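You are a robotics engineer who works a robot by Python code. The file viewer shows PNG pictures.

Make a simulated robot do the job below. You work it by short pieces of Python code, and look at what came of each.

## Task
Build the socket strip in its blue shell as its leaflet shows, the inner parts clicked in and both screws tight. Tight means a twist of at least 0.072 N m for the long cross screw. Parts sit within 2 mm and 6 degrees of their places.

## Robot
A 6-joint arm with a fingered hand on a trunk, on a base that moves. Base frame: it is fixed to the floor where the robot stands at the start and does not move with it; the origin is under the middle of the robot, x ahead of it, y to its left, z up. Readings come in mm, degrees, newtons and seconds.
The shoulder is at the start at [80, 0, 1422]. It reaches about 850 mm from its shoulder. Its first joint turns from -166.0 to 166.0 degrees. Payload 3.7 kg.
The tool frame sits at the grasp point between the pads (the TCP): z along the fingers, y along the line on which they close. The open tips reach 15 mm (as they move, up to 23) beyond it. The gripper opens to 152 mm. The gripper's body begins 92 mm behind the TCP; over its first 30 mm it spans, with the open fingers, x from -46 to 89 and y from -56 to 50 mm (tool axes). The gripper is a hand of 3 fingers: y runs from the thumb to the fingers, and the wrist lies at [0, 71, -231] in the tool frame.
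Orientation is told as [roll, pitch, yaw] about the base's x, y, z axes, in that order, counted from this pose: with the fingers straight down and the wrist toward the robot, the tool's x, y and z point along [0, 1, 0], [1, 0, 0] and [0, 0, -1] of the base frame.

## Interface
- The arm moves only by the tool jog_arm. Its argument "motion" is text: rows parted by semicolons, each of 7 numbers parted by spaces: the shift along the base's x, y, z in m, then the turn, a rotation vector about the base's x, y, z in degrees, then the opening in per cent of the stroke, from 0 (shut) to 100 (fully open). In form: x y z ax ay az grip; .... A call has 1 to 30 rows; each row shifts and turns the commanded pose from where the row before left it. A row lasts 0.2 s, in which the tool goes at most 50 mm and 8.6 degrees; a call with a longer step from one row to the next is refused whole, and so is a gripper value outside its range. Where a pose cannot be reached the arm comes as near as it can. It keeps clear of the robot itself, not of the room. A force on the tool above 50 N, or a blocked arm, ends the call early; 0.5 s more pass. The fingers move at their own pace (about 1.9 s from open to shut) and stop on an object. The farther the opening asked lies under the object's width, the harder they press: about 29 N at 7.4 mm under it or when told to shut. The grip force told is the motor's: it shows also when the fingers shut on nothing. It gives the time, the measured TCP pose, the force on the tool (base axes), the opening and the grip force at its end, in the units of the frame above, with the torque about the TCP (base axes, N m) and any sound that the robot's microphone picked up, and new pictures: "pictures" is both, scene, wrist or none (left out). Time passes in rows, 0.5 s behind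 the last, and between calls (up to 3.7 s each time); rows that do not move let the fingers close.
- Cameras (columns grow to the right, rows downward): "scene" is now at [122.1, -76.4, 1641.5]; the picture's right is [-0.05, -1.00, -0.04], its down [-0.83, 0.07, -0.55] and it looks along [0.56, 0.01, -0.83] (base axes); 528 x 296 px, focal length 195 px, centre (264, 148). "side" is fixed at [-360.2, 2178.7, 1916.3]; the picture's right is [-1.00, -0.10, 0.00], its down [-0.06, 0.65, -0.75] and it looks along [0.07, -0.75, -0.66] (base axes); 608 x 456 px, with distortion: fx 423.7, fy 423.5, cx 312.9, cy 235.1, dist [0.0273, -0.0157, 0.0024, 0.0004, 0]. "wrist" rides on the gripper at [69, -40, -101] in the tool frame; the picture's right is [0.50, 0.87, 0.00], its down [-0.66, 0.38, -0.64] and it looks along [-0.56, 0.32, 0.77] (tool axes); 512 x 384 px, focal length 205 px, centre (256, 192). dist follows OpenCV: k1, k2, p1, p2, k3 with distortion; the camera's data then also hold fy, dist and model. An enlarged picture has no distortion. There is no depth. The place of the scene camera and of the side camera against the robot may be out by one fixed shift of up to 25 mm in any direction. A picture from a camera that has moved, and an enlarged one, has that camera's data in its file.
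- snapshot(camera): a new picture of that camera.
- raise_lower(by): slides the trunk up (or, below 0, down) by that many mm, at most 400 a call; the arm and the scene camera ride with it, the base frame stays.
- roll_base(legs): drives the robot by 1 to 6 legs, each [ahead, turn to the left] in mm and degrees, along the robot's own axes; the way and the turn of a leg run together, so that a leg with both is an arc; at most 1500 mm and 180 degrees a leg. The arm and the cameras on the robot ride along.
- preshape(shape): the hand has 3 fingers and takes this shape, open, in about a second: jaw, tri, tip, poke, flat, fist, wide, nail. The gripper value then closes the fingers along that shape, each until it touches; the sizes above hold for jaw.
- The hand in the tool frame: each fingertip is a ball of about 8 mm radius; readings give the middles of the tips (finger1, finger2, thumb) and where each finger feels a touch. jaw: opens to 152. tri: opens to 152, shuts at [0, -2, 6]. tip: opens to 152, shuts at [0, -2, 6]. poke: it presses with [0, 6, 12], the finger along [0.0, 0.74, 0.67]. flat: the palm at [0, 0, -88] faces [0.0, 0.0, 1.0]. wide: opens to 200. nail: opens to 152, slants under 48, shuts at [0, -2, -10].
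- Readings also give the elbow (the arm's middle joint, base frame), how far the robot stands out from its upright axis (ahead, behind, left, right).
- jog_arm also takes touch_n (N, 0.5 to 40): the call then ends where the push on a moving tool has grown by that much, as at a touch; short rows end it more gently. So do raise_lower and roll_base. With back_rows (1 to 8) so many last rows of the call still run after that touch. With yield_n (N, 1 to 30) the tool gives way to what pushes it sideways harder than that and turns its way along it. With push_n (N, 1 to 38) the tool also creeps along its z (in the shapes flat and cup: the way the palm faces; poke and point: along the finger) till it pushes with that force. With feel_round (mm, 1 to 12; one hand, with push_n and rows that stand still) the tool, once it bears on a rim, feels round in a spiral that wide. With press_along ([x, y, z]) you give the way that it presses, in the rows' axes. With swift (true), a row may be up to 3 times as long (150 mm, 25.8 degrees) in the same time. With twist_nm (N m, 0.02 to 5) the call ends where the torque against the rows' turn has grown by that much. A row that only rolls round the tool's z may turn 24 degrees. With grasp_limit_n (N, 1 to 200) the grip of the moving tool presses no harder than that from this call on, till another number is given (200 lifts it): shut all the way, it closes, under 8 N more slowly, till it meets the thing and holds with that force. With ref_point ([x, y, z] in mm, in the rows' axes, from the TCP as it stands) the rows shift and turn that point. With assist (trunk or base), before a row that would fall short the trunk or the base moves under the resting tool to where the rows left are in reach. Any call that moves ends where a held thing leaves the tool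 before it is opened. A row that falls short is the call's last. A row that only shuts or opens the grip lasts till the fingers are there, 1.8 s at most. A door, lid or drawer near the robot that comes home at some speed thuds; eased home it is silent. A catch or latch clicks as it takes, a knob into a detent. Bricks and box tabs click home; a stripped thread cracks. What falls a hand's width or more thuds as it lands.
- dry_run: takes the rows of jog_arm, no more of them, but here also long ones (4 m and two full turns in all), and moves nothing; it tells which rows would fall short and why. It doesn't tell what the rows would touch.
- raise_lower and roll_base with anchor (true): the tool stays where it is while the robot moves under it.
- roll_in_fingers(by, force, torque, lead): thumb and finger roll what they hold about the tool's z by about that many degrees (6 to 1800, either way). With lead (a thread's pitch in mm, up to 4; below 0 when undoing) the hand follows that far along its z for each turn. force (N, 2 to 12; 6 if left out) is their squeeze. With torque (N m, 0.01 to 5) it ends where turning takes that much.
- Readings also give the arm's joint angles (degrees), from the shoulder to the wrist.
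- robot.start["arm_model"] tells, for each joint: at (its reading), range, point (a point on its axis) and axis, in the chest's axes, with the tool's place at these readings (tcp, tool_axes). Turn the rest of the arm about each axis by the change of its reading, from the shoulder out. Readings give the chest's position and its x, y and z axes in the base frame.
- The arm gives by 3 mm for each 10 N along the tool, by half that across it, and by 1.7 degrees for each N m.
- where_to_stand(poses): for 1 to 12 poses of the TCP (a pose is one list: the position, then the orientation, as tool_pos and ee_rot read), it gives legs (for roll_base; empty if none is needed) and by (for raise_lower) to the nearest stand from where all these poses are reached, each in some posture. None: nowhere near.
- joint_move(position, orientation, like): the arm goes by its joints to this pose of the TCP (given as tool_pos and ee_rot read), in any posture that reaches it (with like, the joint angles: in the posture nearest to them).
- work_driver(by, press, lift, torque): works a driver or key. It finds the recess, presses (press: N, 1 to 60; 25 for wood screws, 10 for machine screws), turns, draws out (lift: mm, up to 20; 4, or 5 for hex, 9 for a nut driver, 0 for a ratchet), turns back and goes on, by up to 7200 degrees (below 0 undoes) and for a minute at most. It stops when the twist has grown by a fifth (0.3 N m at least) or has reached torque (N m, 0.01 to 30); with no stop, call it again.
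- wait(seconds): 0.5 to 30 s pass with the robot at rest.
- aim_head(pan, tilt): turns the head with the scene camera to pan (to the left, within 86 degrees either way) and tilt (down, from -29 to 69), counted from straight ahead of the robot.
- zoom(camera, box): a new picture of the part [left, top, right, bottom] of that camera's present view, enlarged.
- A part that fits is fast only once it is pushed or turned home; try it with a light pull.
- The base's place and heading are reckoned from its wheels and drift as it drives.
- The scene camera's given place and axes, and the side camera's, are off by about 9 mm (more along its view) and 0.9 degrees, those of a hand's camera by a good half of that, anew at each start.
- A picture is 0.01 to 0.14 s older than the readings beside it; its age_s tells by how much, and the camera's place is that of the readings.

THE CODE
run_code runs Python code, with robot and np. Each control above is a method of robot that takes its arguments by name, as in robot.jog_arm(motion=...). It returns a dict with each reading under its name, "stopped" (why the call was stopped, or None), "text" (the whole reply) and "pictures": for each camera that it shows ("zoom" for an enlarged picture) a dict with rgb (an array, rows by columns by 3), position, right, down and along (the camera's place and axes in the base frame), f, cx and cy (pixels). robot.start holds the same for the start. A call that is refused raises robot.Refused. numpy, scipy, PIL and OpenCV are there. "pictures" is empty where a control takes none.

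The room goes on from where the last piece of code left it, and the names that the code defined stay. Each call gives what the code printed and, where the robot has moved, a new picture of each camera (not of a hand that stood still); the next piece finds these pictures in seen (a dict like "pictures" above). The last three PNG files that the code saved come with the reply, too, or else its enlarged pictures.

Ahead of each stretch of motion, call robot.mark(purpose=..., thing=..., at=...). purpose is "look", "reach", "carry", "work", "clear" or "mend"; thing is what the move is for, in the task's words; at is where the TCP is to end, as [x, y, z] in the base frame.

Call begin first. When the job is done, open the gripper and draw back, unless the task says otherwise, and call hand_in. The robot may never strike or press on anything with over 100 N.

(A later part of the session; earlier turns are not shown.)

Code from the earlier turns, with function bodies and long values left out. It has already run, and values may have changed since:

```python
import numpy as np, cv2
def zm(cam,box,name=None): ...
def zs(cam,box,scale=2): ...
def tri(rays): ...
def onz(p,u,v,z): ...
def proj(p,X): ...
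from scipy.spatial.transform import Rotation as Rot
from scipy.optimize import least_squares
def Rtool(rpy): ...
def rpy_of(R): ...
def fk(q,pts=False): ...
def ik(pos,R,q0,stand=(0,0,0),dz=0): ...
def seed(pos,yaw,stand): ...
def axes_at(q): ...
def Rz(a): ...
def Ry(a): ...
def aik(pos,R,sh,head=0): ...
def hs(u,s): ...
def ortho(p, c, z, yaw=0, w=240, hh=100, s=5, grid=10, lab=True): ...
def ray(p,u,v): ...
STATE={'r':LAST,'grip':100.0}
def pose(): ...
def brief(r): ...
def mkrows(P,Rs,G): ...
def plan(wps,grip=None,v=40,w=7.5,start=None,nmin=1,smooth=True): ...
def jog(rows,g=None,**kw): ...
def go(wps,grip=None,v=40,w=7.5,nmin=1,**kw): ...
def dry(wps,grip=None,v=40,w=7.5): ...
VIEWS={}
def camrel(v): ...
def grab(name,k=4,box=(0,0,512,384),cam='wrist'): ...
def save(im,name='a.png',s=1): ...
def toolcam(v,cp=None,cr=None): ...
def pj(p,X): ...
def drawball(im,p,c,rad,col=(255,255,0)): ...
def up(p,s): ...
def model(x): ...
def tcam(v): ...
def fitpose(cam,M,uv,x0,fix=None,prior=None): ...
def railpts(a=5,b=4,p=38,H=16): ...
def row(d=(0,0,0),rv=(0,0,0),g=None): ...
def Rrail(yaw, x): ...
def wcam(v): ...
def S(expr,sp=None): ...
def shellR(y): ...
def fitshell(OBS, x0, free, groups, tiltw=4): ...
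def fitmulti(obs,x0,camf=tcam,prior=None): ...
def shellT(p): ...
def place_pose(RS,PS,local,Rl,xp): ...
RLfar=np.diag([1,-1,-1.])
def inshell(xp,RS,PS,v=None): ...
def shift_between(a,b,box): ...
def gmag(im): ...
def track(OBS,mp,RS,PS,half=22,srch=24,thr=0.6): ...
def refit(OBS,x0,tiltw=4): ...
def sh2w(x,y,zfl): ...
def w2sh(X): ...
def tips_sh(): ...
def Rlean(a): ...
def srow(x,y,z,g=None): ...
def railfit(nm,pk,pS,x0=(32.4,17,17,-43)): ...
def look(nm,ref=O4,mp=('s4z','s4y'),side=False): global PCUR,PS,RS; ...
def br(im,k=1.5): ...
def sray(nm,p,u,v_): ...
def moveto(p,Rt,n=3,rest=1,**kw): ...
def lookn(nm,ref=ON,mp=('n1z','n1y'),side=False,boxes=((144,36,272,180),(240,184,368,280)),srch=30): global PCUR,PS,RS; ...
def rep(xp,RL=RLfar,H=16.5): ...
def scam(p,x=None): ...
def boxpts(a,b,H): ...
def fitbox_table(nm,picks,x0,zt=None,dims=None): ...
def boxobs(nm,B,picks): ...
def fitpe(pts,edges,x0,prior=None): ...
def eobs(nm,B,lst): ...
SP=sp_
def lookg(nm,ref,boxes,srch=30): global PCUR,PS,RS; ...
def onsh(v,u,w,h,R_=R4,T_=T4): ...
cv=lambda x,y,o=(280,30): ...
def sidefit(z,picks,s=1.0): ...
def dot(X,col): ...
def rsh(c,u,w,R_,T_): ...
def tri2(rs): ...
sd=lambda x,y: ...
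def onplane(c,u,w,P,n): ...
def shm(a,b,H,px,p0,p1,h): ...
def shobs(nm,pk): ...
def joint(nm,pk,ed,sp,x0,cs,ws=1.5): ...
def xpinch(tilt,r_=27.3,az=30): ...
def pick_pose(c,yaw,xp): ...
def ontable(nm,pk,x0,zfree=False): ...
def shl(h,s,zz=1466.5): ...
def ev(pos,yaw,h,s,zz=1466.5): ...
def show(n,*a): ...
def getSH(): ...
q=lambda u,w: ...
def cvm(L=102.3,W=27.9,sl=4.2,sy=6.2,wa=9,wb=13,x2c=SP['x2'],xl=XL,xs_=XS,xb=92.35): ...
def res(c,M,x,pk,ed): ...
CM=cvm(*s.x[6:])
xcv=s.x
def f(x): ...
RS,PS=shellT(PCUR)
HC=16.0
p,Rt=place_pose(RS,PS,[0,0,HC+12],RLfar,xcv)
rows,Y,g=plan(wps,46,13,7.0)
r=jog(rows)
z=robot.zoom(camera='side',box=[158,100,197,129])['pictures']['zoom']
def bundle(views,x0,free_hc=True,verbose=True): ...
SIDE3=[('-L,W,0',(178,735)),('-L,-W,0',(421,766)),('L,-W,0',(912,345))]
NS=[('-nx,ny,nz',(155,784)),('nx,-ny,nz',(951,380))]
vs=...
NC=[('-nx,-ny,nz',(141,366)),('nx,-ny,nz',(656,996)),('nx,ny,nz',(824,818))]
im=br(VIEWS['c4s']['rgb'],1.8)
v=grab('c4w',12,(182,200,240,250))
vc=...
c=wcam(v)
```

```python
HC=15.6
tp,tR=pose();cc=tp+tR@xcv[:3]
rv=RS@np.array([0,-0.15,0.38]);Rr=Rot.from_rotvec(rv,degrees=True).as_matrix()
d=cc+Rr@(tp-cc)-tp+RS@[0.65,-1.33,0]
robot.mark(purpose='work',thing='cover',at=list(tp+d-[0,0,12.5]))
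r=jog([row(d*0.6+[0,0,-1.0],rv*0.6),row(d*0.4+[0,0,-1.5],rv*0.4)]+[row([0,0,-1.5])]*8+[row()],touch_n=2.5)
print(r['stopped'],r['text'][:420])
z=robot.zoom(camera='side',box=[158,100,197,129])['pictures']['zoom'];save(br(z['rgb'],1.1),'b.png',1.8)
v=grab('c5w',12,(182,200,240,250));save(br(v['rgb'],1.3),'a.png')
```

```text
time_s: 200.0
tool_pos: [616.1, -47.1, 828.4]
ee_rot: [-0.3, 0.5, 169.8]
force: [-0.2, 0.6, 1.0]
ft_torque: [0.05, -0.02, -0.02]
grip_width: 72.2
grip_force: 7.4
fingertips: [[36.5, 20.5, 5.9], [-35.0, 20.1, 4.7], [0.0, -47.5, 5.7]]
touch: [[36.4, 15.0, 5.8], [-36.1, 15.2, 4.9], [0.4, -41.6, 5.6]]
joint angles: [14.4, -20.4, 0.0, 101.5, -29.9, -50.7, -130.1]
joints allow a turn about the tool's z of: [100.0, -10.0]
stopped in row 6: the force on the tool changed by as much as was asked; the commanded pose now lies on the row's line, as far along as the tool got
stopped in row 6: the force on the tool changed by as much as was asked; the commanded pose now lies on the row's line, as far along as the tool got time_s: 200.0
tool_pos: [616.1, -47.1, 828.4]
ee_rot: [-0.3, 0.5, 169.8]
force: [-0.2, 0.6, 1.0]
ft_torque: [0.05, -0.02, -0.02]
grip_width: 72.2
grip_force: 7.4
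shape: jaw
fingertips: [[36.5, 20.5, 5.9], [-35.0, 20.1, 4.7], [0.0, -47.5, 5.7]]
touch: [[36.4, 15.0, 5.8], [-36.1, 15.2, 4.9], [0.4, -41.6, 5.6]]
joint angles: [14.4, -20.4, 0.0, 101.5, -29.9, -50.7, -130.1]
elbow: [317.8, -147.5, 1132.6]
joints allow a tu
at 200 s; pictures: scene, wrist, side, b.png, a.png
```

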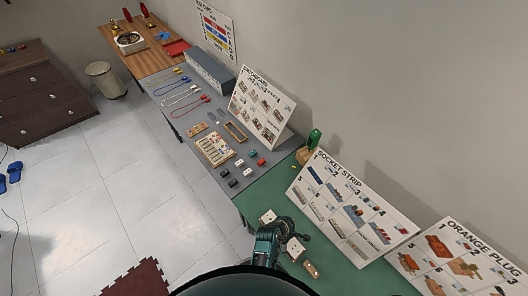

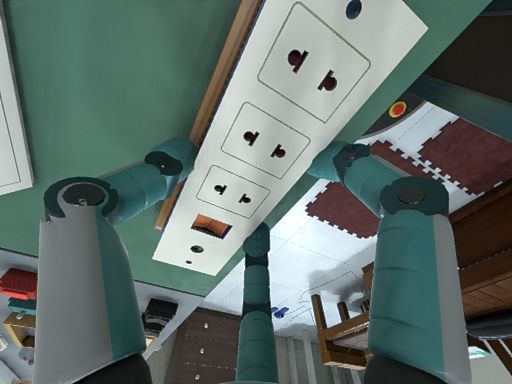

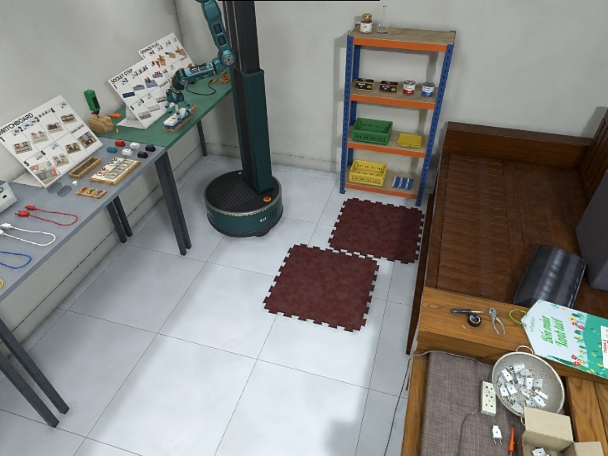

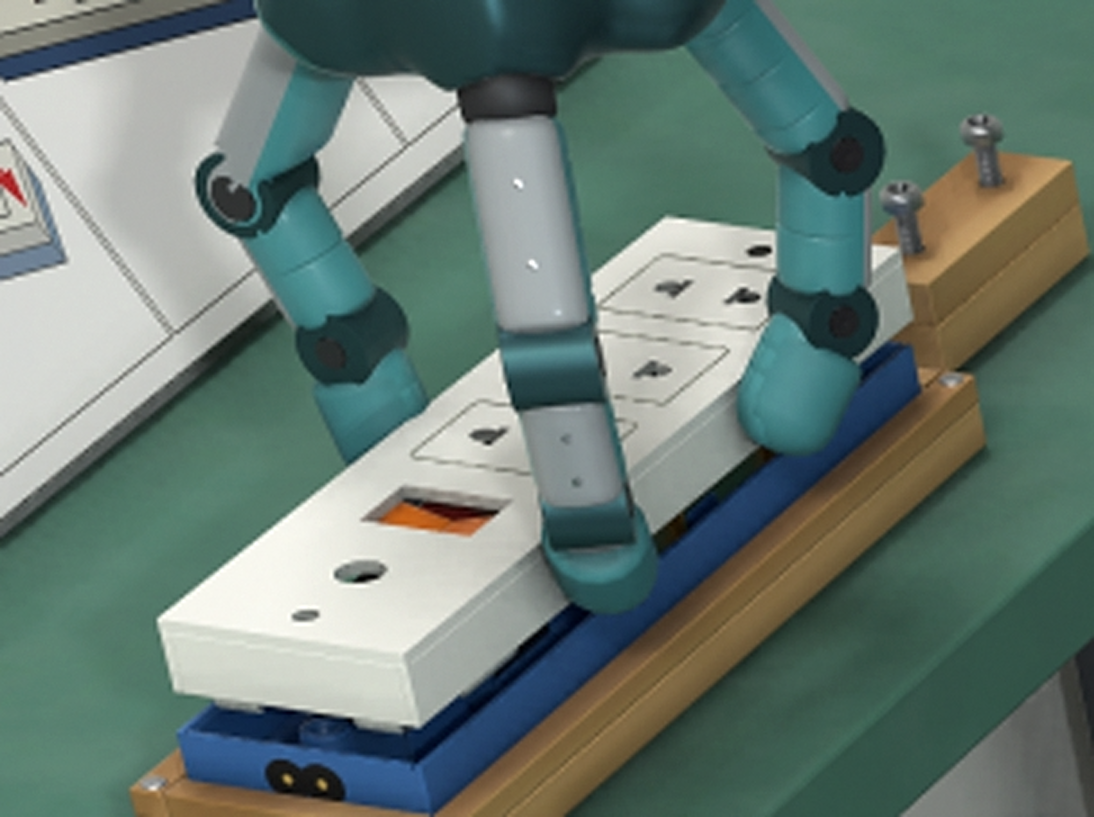

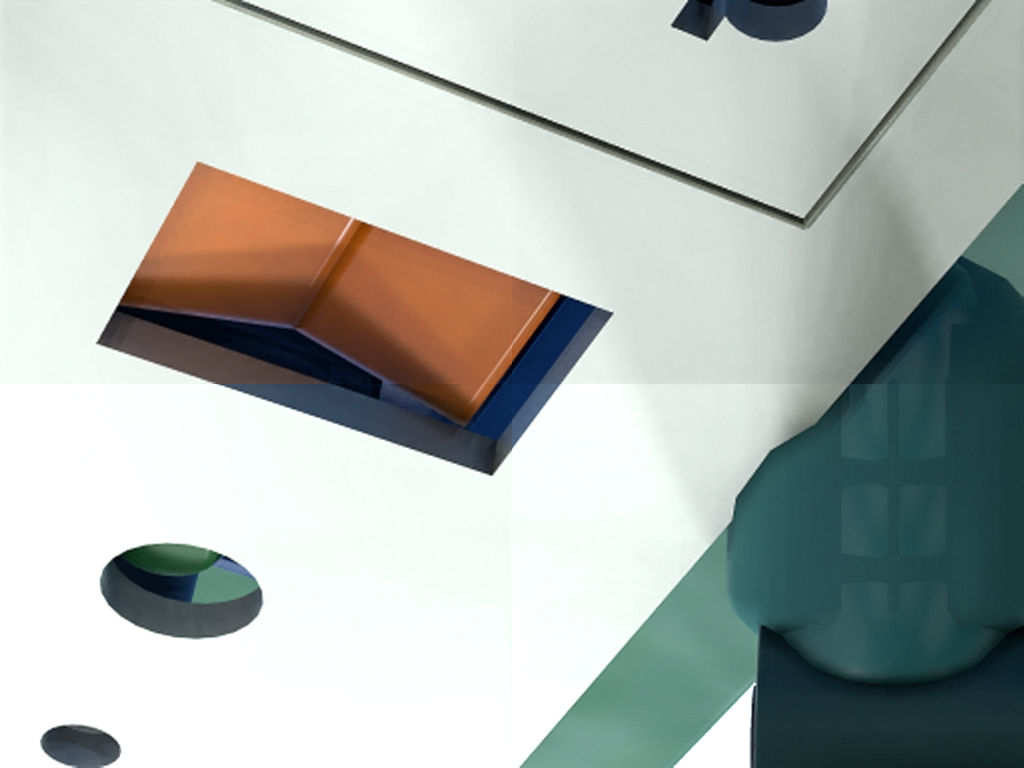

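```python
c=tcam(VIEWS['c5w'])
s=least_squares(lambda x:np.r_[res(c,CM,np.r_[x],{'w+-':(197,161),'w++':(614,313),'w-+':(493,476),'w--':(96,343),'lamp':(182,590),'h-':(81,746),'s1-+':(671,27)},[]),(x-xcv)*[6,6,3,3,1,8]],xcv);xcv2=s.x;print(xcv2,s.fun.round(1))
Rc=Rot.from_rotvec(xcv2[3:],degrees=True).as_matrix()
def oncov(c,u,w,h):
    d=c['along']+(u-c['cx'])/c['f']*c['right']+(w-c['cy'])/c['f']*c['down'];o=Rc.T@(c['position']-xcv2[:3]);d=Rc.T@d;return (o+(h-o[2])/d[2]*d).round(2)
for h in(2.4,2.7,3.0): print(h,'window lower corner',oncov(c,497,438,h),'rocker corner',oncov(c,467,425,h),'edge',oncov(c,562,297,h),'valley',oncov(c,297,328,h+3.25))
v=grab('c5s',15,(250,195,320,274),cam='scene')
im=br(v['rgb'],1.5)
save(np.concatenate([cv2.resize(im[180:420,110:350],None,fx=3,fy=3,interpolation=cv2.INTER_CUBIC),cv2.resize(im[780:1020,620:860],None,fx=3,fy=3,interpolation=cv2.INTER_CUBIC)],1),'a.png')
```

```text
[ -0.52 -12.74  -1.44  -0.37  -0.62  -0.32] [-1.1  2.6 -2.3  2.4  0.  -2.   1.7 -2.3  0.6  0.3 -0.3  0.7  1.1 -1.6  0.4  0.4 -0.7 -0.1 -0.5  0.1]
2.4 window lower corner [-49.05  12.5    2.4 ] rocker corner [-48.8   10.33   2.4 ] edge [-34.89  10.46   2.4 ] valley [-49.26  -1.49   5.65]
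2.7 window lower corner [-49.42  12.62   2.7 ] rocker corner [-49.17  10.45   2.7 ] edge [-35.21  10.58   2.7 ] valley [-49.61  -1.41   5.95]
3.0 window lower corner [-49.78  12.74   3.  ] rocker corner [-49.53  10.56   3.  ] edge [-35.53  10.69   3.  ] valley [-49.97  -1.33   6.25]
at 200 s; pictures: a.png
```

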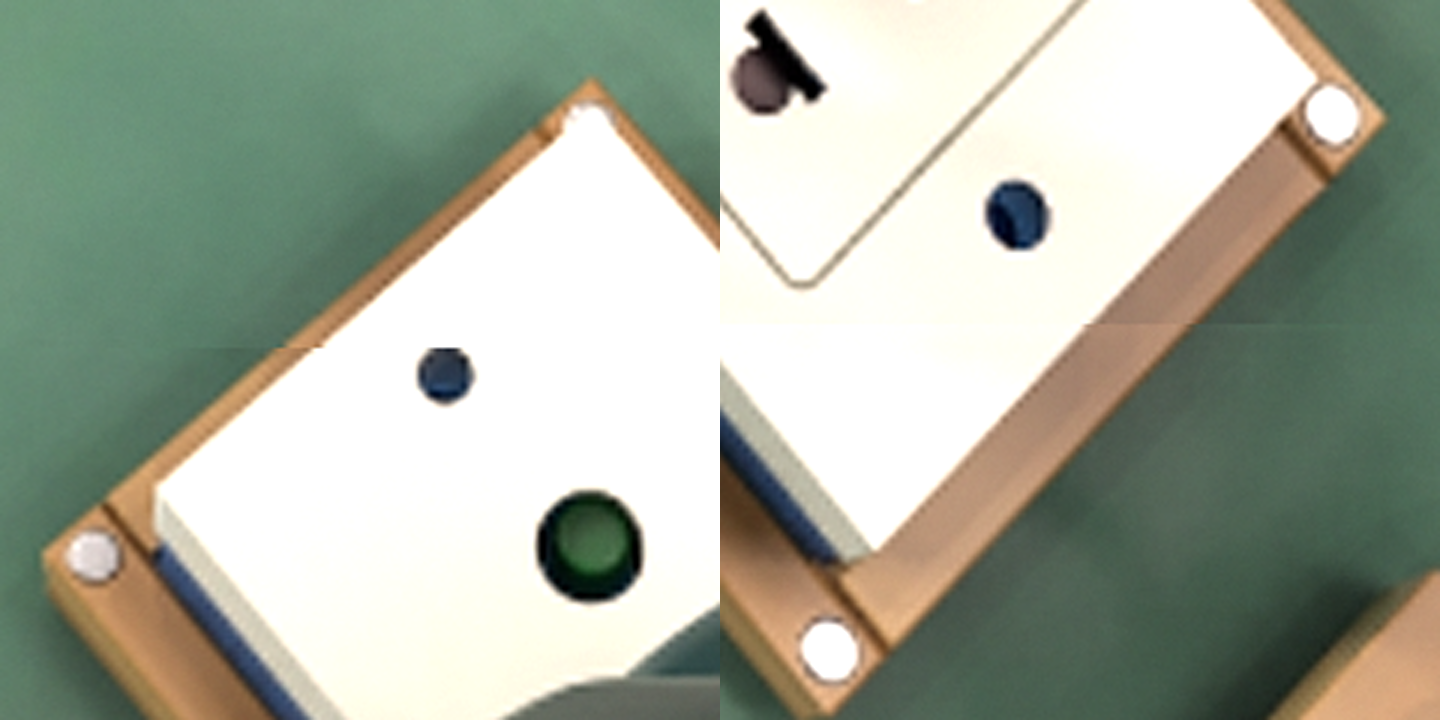

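```python
print(pose())
print(STATE['grip'])
print(STATE['r']['text'])
v=grab('c9w',12,(182,200,240,250))
```

```text
(array([616.1, -47.1, 828.4]), array([[-0.18, -0.98,  0.01],
       [-0.98,  0.18,  0.  ],
       [-0.01, -0.01, -1.  ]]))
46.0
time_s: 200.0
tool_pos: [616.1, -47.1, 828.4]
ee_rot: [-0.3, 0.5, 169.8]
force: [-0.2, 0.6, 1.0]
ft_torque: [0.05, -0.02, -0.02]
grip_width: 72.2
grip_force: 7.4
shape: jaw
fingertips: [[36.5, 20.5, 5.9], [-35.0, 20.1, 4.7], [0.0, -47.5, 5.7]]
touch: [[36.4, 15.0, 5.8], [-36.1, 15.2, 4.9], [0.4, -41.6, 5.6]]
joint angles: [14.4, -20.4, 0.0, 101.5, -29.9, -50.7, -130.1]
elbow: [317.8, -147.5, 1132.6]
joints allow a turn about the tool's z of: [100.0, -10.0]
trunk travel left (down, up): [-826.0, 14.0]
robot x, y, heading: [333.4, -164.9, 41.2]
stands out: [346.0, 268.0, 304.0, 304.0]
chest position: [334.6, -161.8, 1464.9]
chest axes: [[0.754, 0.6568, 0.0], [-0.6568, 0.754, 0.0001], [0.0001, -0.0001, 1.0]]
head pan, tilt: [-2.8, 56.2]
stopped in row 6: the force on the tool changed by as much as was asked; the commanded pose now lies on the row's line, as far along as the tool got
at 200 s; pictures: 986_zoom.png, 987_zoom.png, 988_zoom.png
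```

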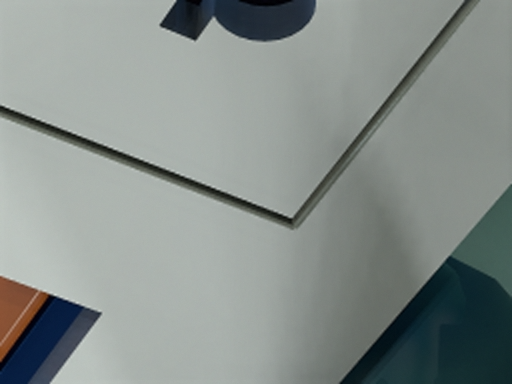

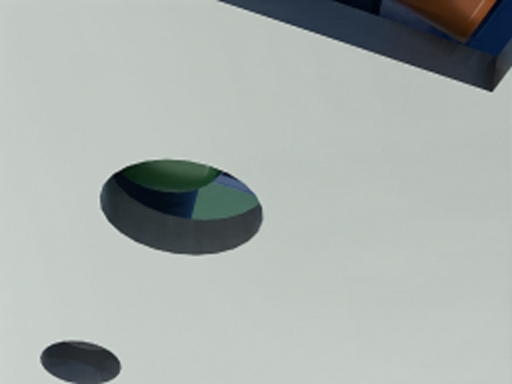

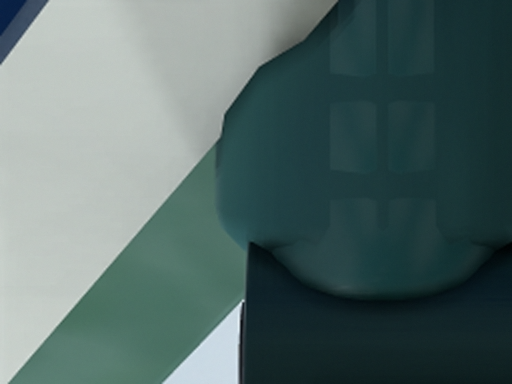

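```python
save(VIEWS['c9w']['rgb'],'a.png')
z=robot.zoom(camera='side',box=[158,100,197,129])['pictures']['zoom']
save(z['rgb'],'b.png',1.8)
v=grab('c9full',2)
save(v['rgb'],'c.png')
```

```text
at 200 s; pictures: a.png, b.png, c.png
```

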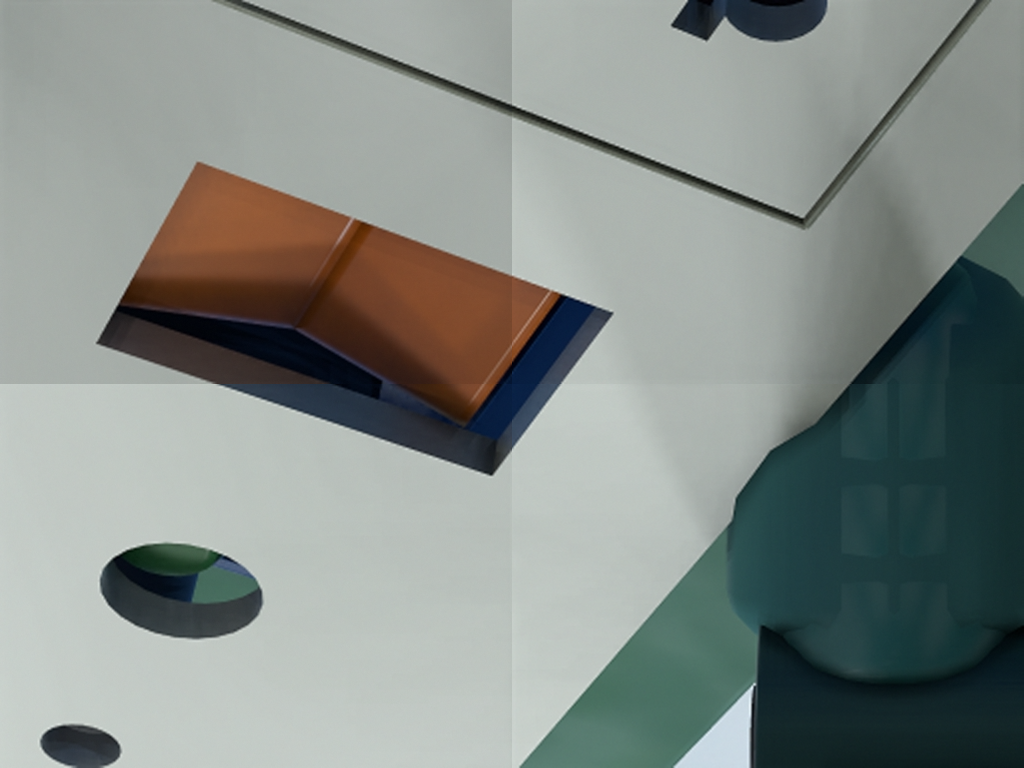

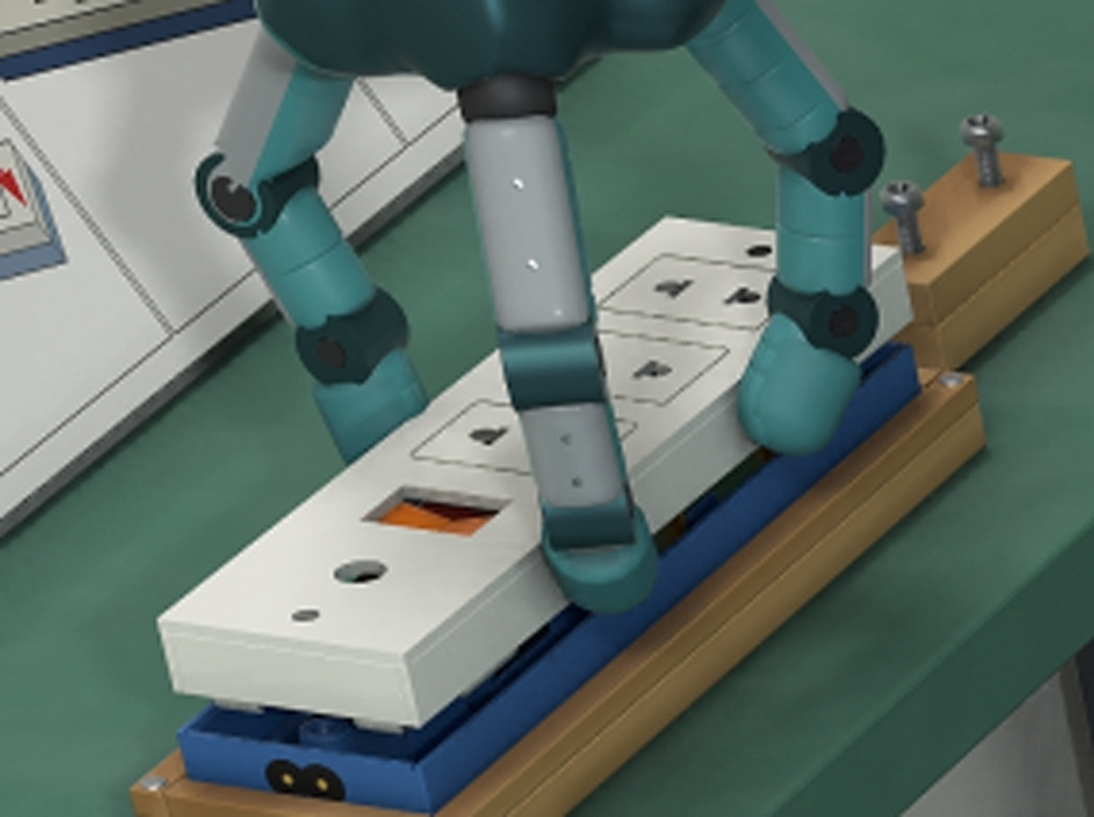

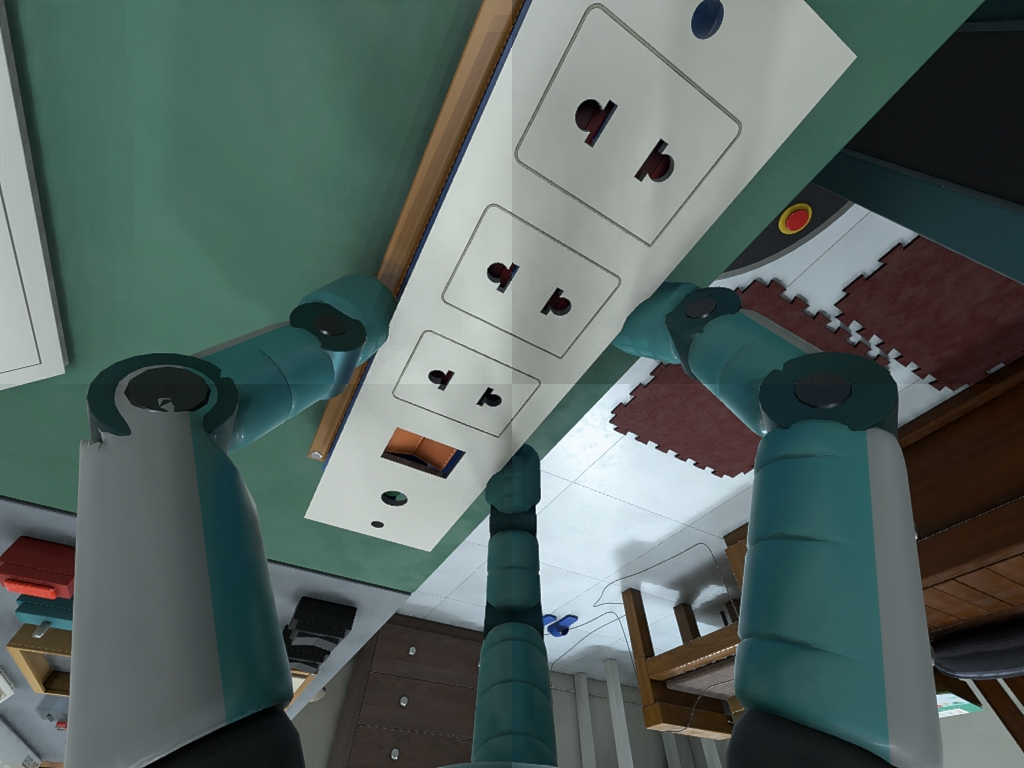

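```python
robot.mark(purpose='work',thing='white cover',at=[617.5,-47,821])
r=jog([srow(-0.2,0.6,0.6,46),srow(-0.2,0.7,0.0,46)])
v=grab('c10w',12,(182,200,240,250))
save(v['rgb'],'a.png')
z=robot.zoom(camera='side',box=[158,100,197,129])['pictures']['zoom']
save(z['rgb'],'b.png',1.8)
```

```text
time_s: 200.9
tool_pos: [618.6, -45.7, 827.2]
ee_rot: [-0.3, 0.2, 169.9]
force: [0.1, -0.7, -0.4]
ft_torque: [0.0, 0.02, -0.01]
grip_width: 71.7
grip_force: 7.2
fingertips: [[36.5, 20.5, 5.9], [-36.0, 21.2, 5.6], [0.0, -47.5, 5.7]]
touch: [[35.9, 14.4, 6.2], [-36.3, 15.0, 6.3], [-0.1, -41.1, 6.1]]
joint angles: [14.6, -20.1, 0.0, 101.3, -29.7, -50.8, -130.4]
joints allow a turn about the tool's z of: [100.0, -20.0]
at 201 s; pictures: scene, wrist, side, a.png, b.png
```

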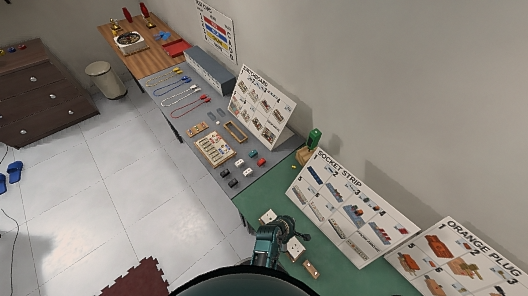

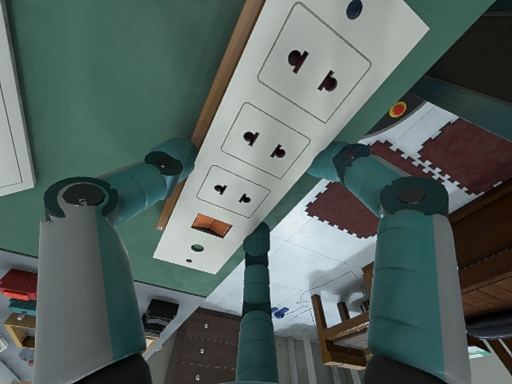

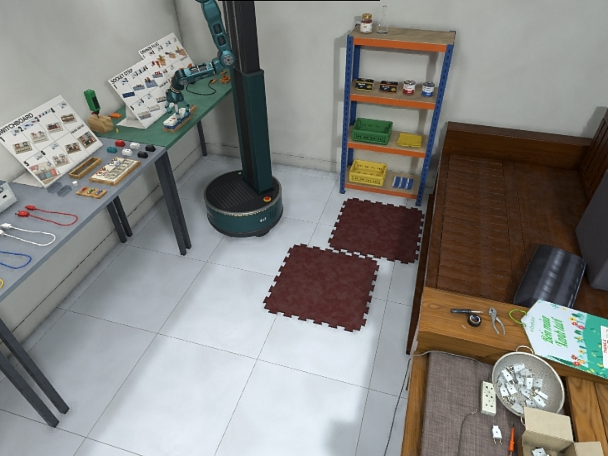

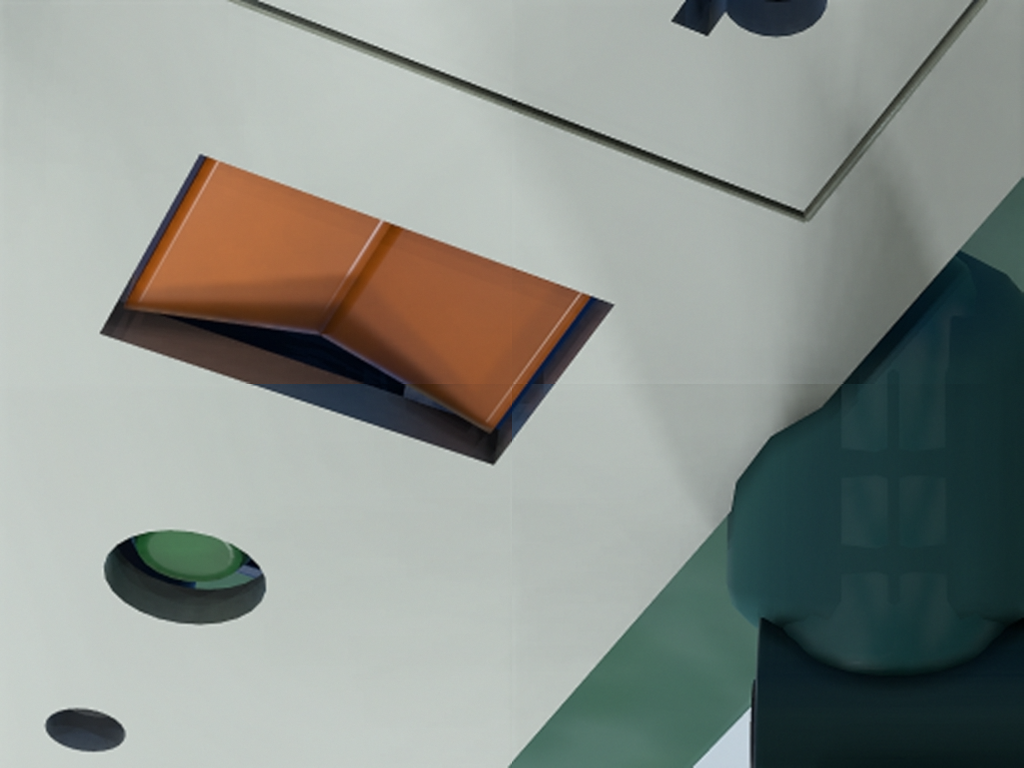

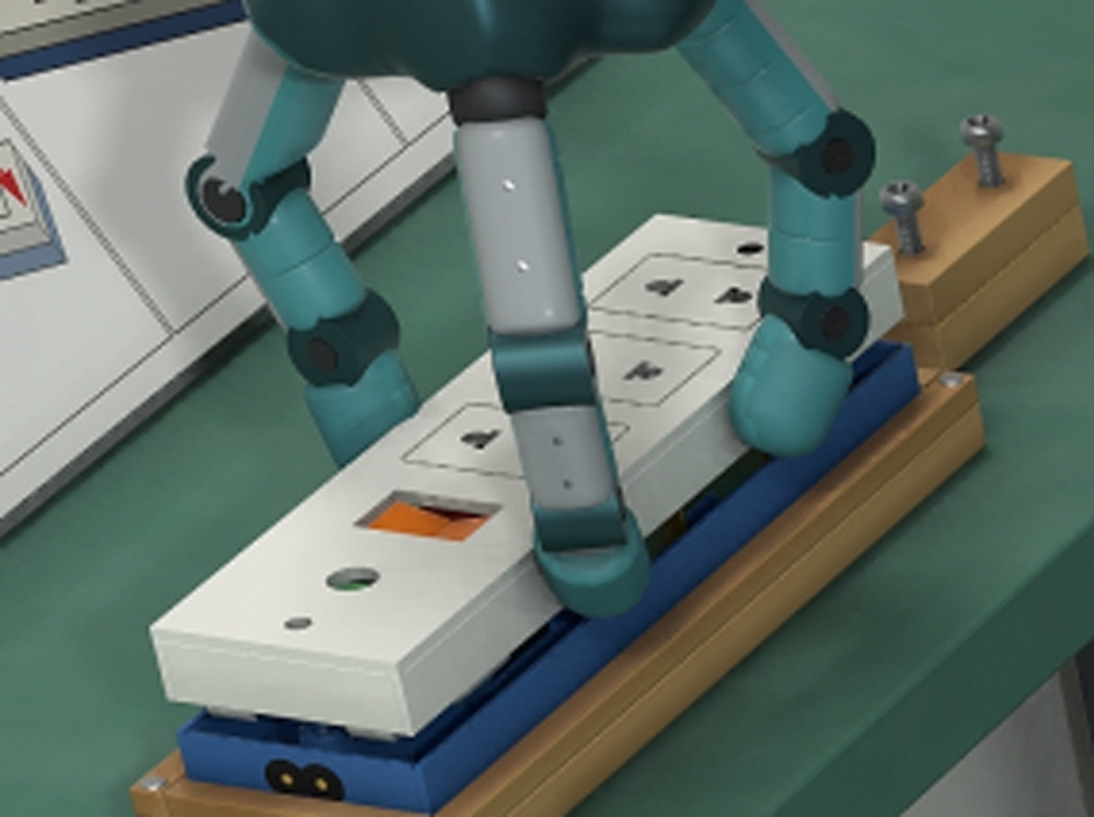

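```python
r=jog([srow(0,-0.15,-1.5,46),srow(0,-0.15,-1.5,46)]+[srow(0,0,-1.2,46)]*5,touch_n=2.5)
print(r['stopped'])
v=grab('c11w',12,(182,200,240,250))
save(v['rgb'],'a.png')
z=robot.zoom(camera='side',box=[158,100,197,129])['pictures']['zoom']
save(z['rgb'],'b.png',1.8)
```

```text
time_s: 203.0
tool_pos: [616.3, -45.0, 821.1]
ee_rot: [-0.2, 0.4, 169.7]
force: [-0.1, 0.3, 0.7]
ft_torque: [0.0, 0.0, 0.02]
grip_width: 71.6
grip_force: 8.0
fingertips: [[35.2, 20.1, 5.5], [-35.0, 20.4, 5.7], [0.0, -47.5, 5.7]]
touch: [[35.5, 15.2, 5.0], [-34.9, 15.1, 5.9], [0.2, -40.7, 5.0]]
joint angles: [14.6, -19.8, 0.0, 99.5, -30.4, -49.6, -129.4]
joints allow a turn about the tool's z of: [110.0, -20.0]
stopped in row 7: the force on the tool changed by as much as was asked; the commanded pose now lies on the row's line, as far along as the tool got
stopped in row 7: the force on the tool changed by as much as was asked; the commanded pose now lies on the row's line, as far along as the tool got
at 203 s; pictures: scene, wrist, side, a.png, b.png
```

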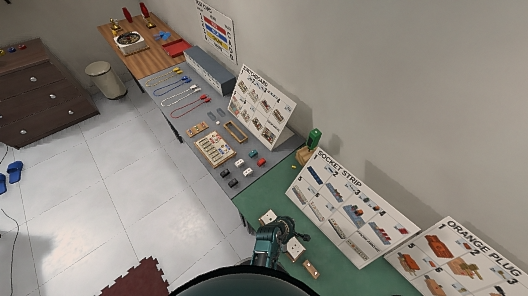

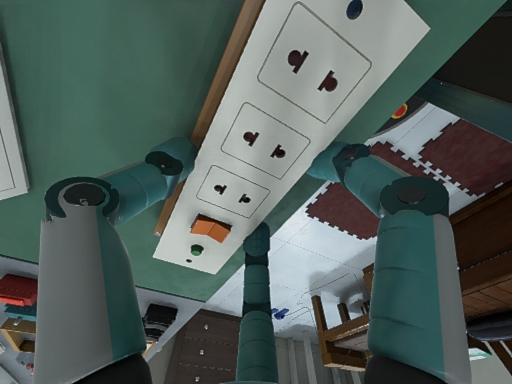

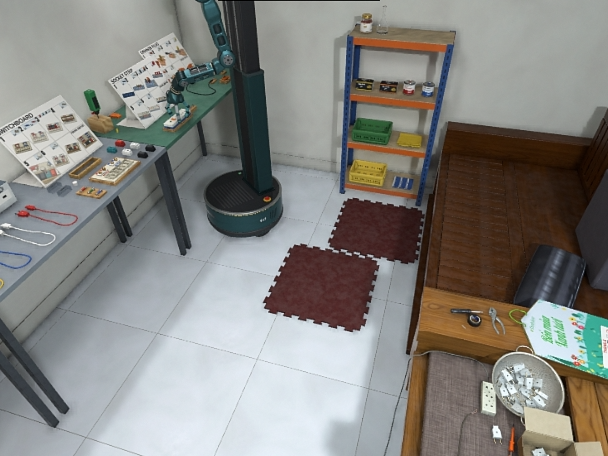

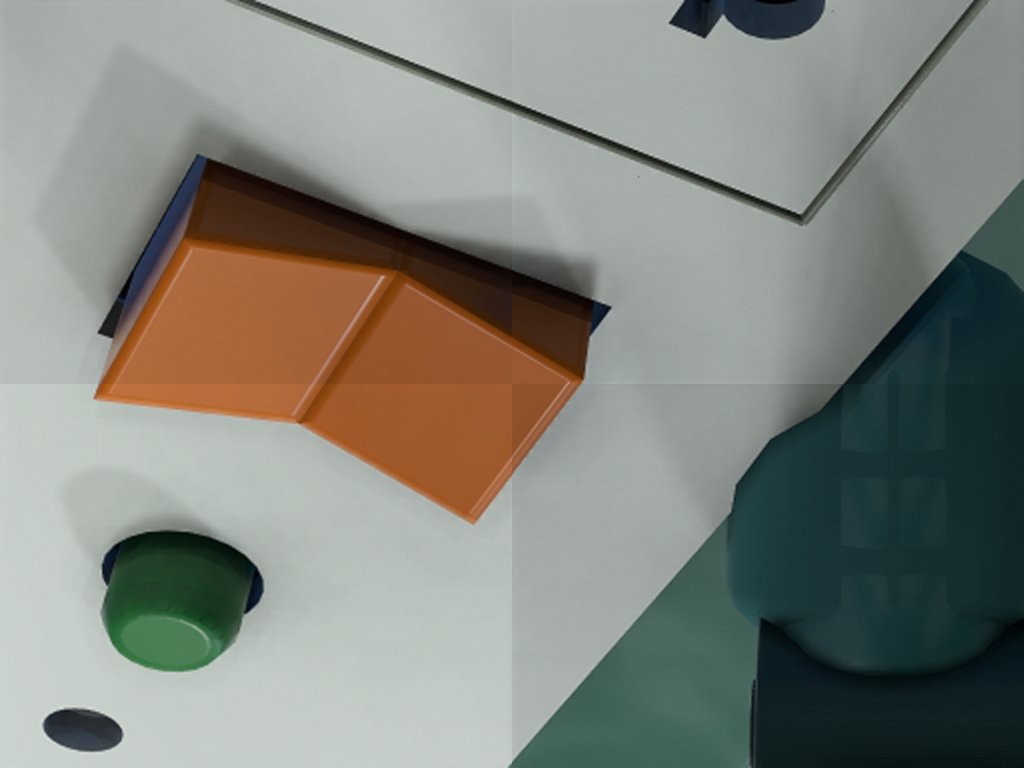

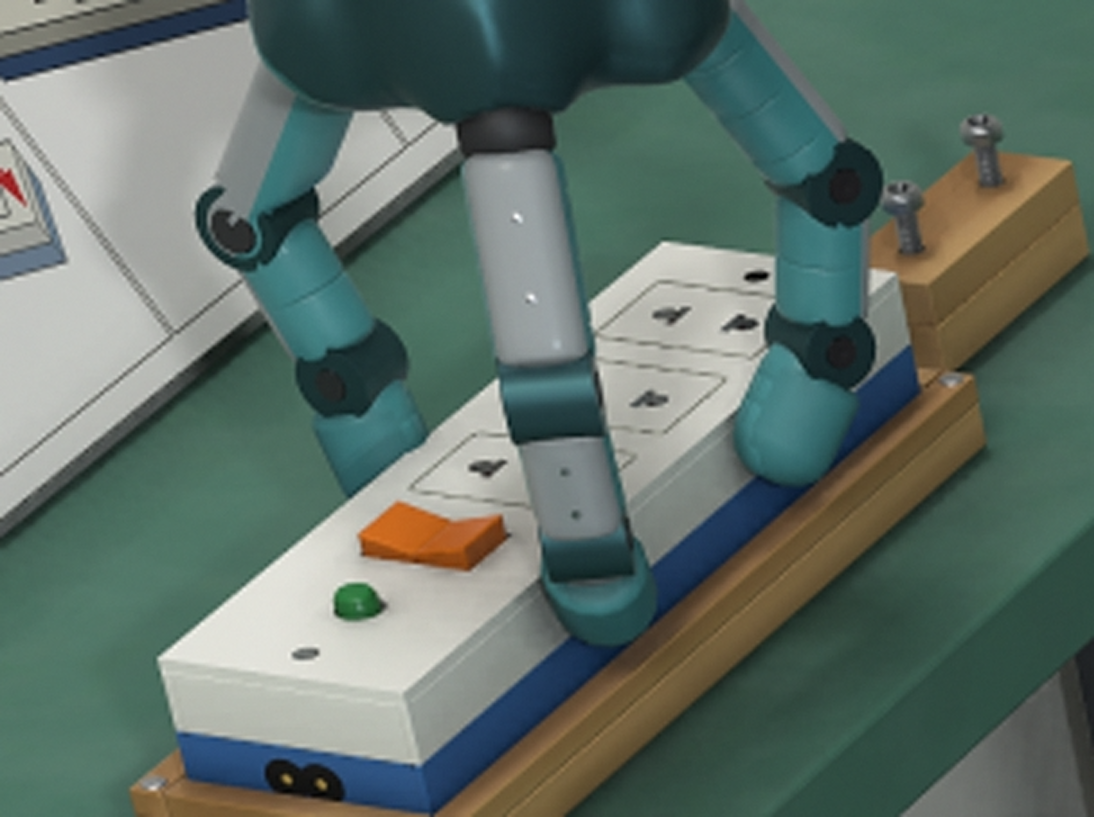

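```python
z=robot.zoom(camera='side',box=[162,116,181,130])['pictures']['zoom']
save(z['rgb'],'a.png',1.8)
z=robot.zoom(camera='side',box=[178,106,197,120])['pictures']['zoom']
save(z['rgb'],'b.png',1.8)
v=grab('c11s',8,(246,198,326,280),'scene')
save(v['rgb'],'c.png')
```

```text
at 203 s; pictures: a.png, b.png, c.png
```

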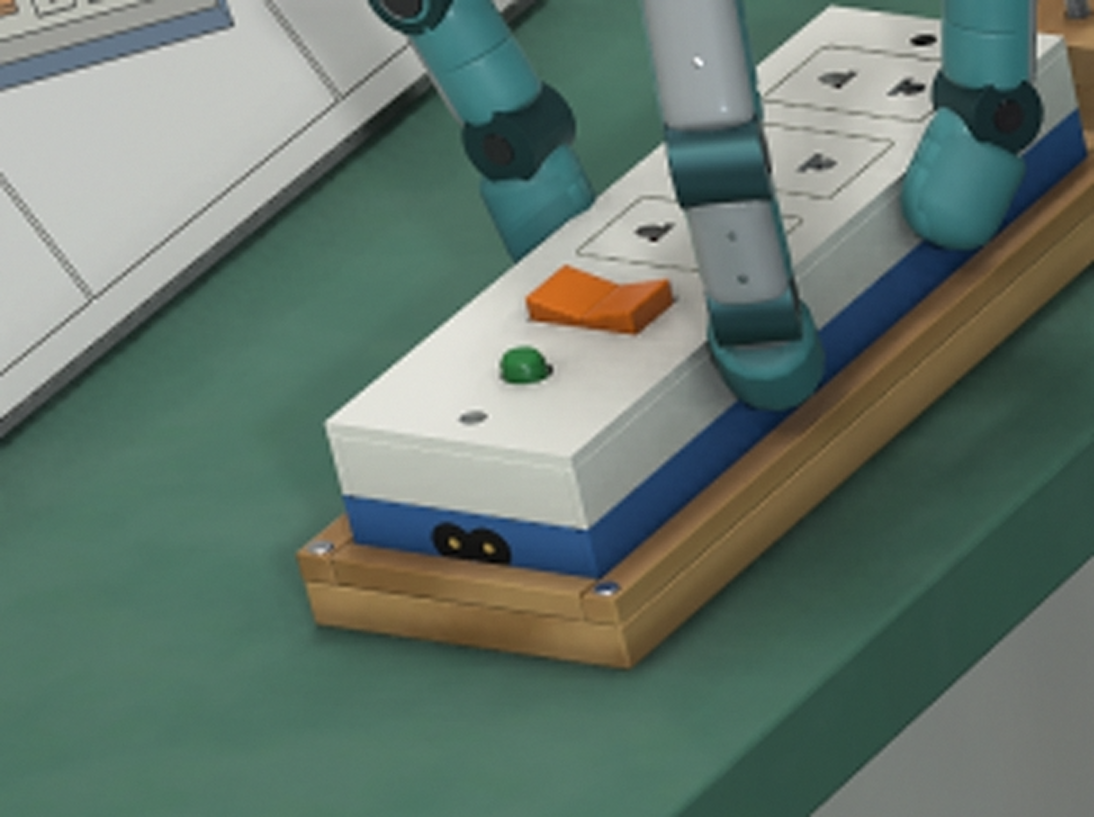

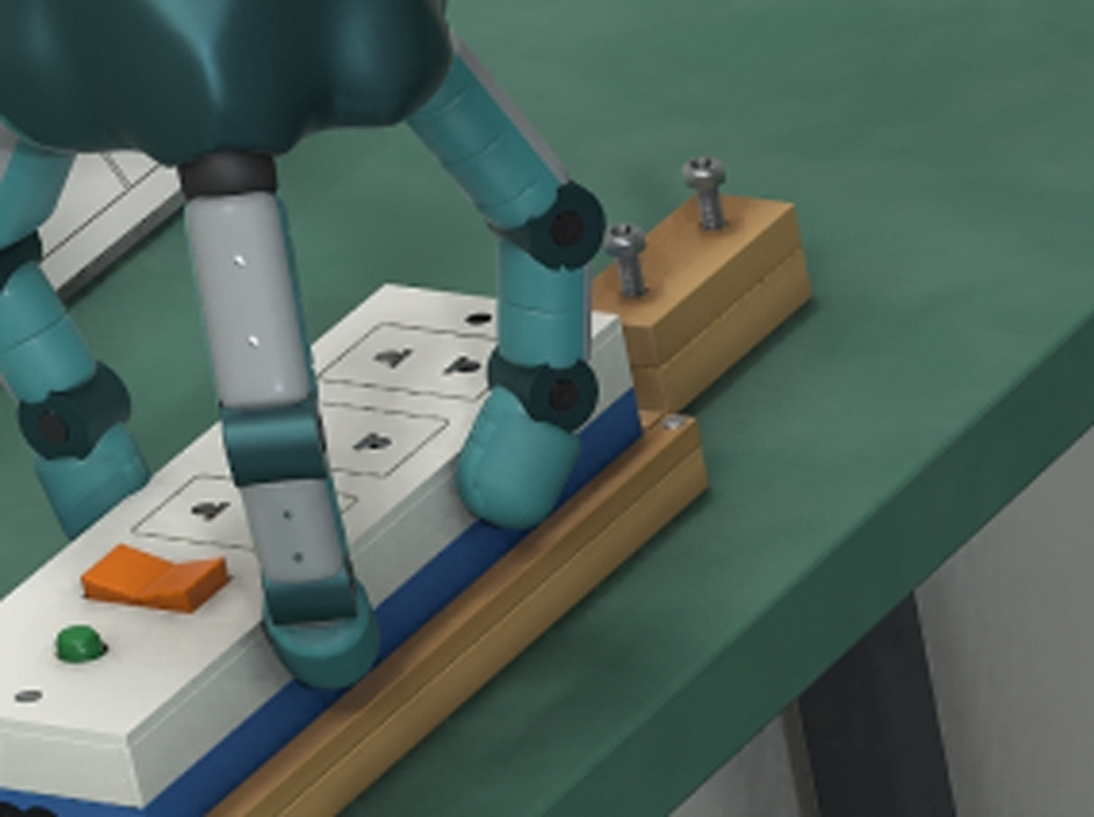

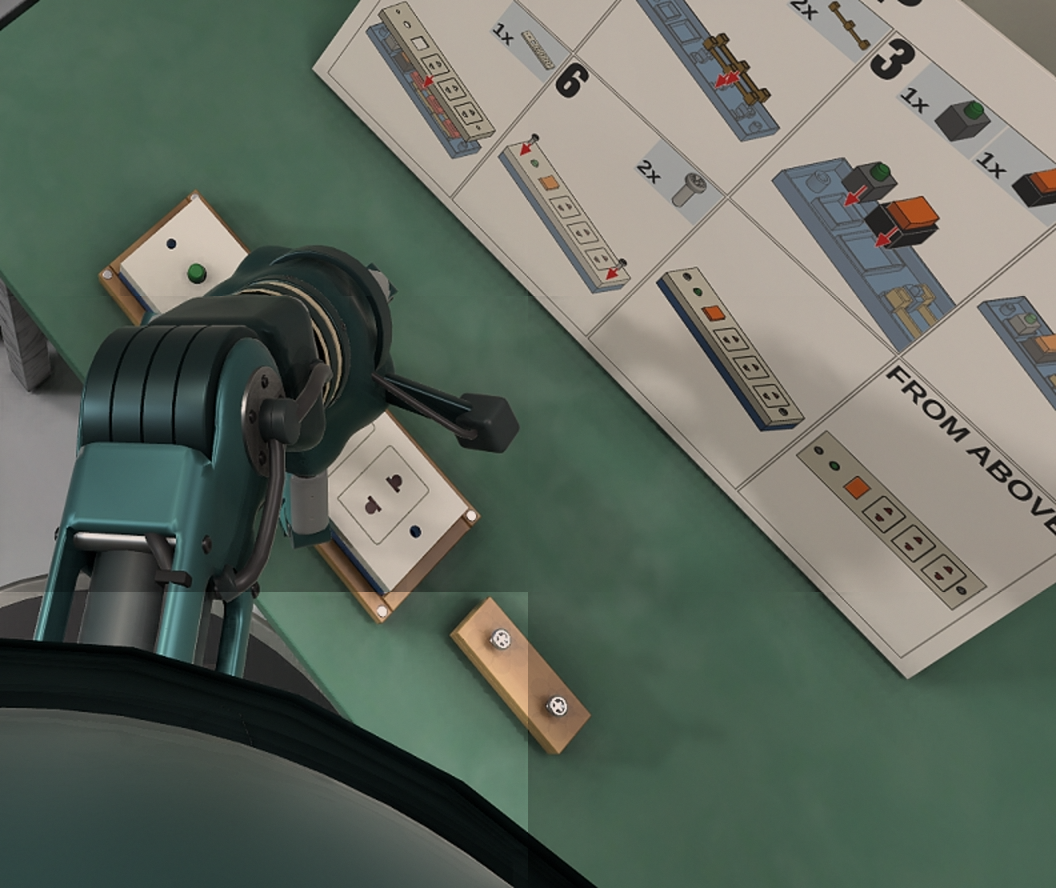

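```python
v=grab('drv_s',8,(282,120,348,190),'scene')
save(v['rgb'],'a.png',1.6)
z=robot.zoom(camera='side',box=[66,84,134,135])['pictures']['zoom']
VIEWS['drv_side']=z
save(z['rgb'],'b.png',1.8)
```

```text
at 203 s; pictures: a.png, b.png
```

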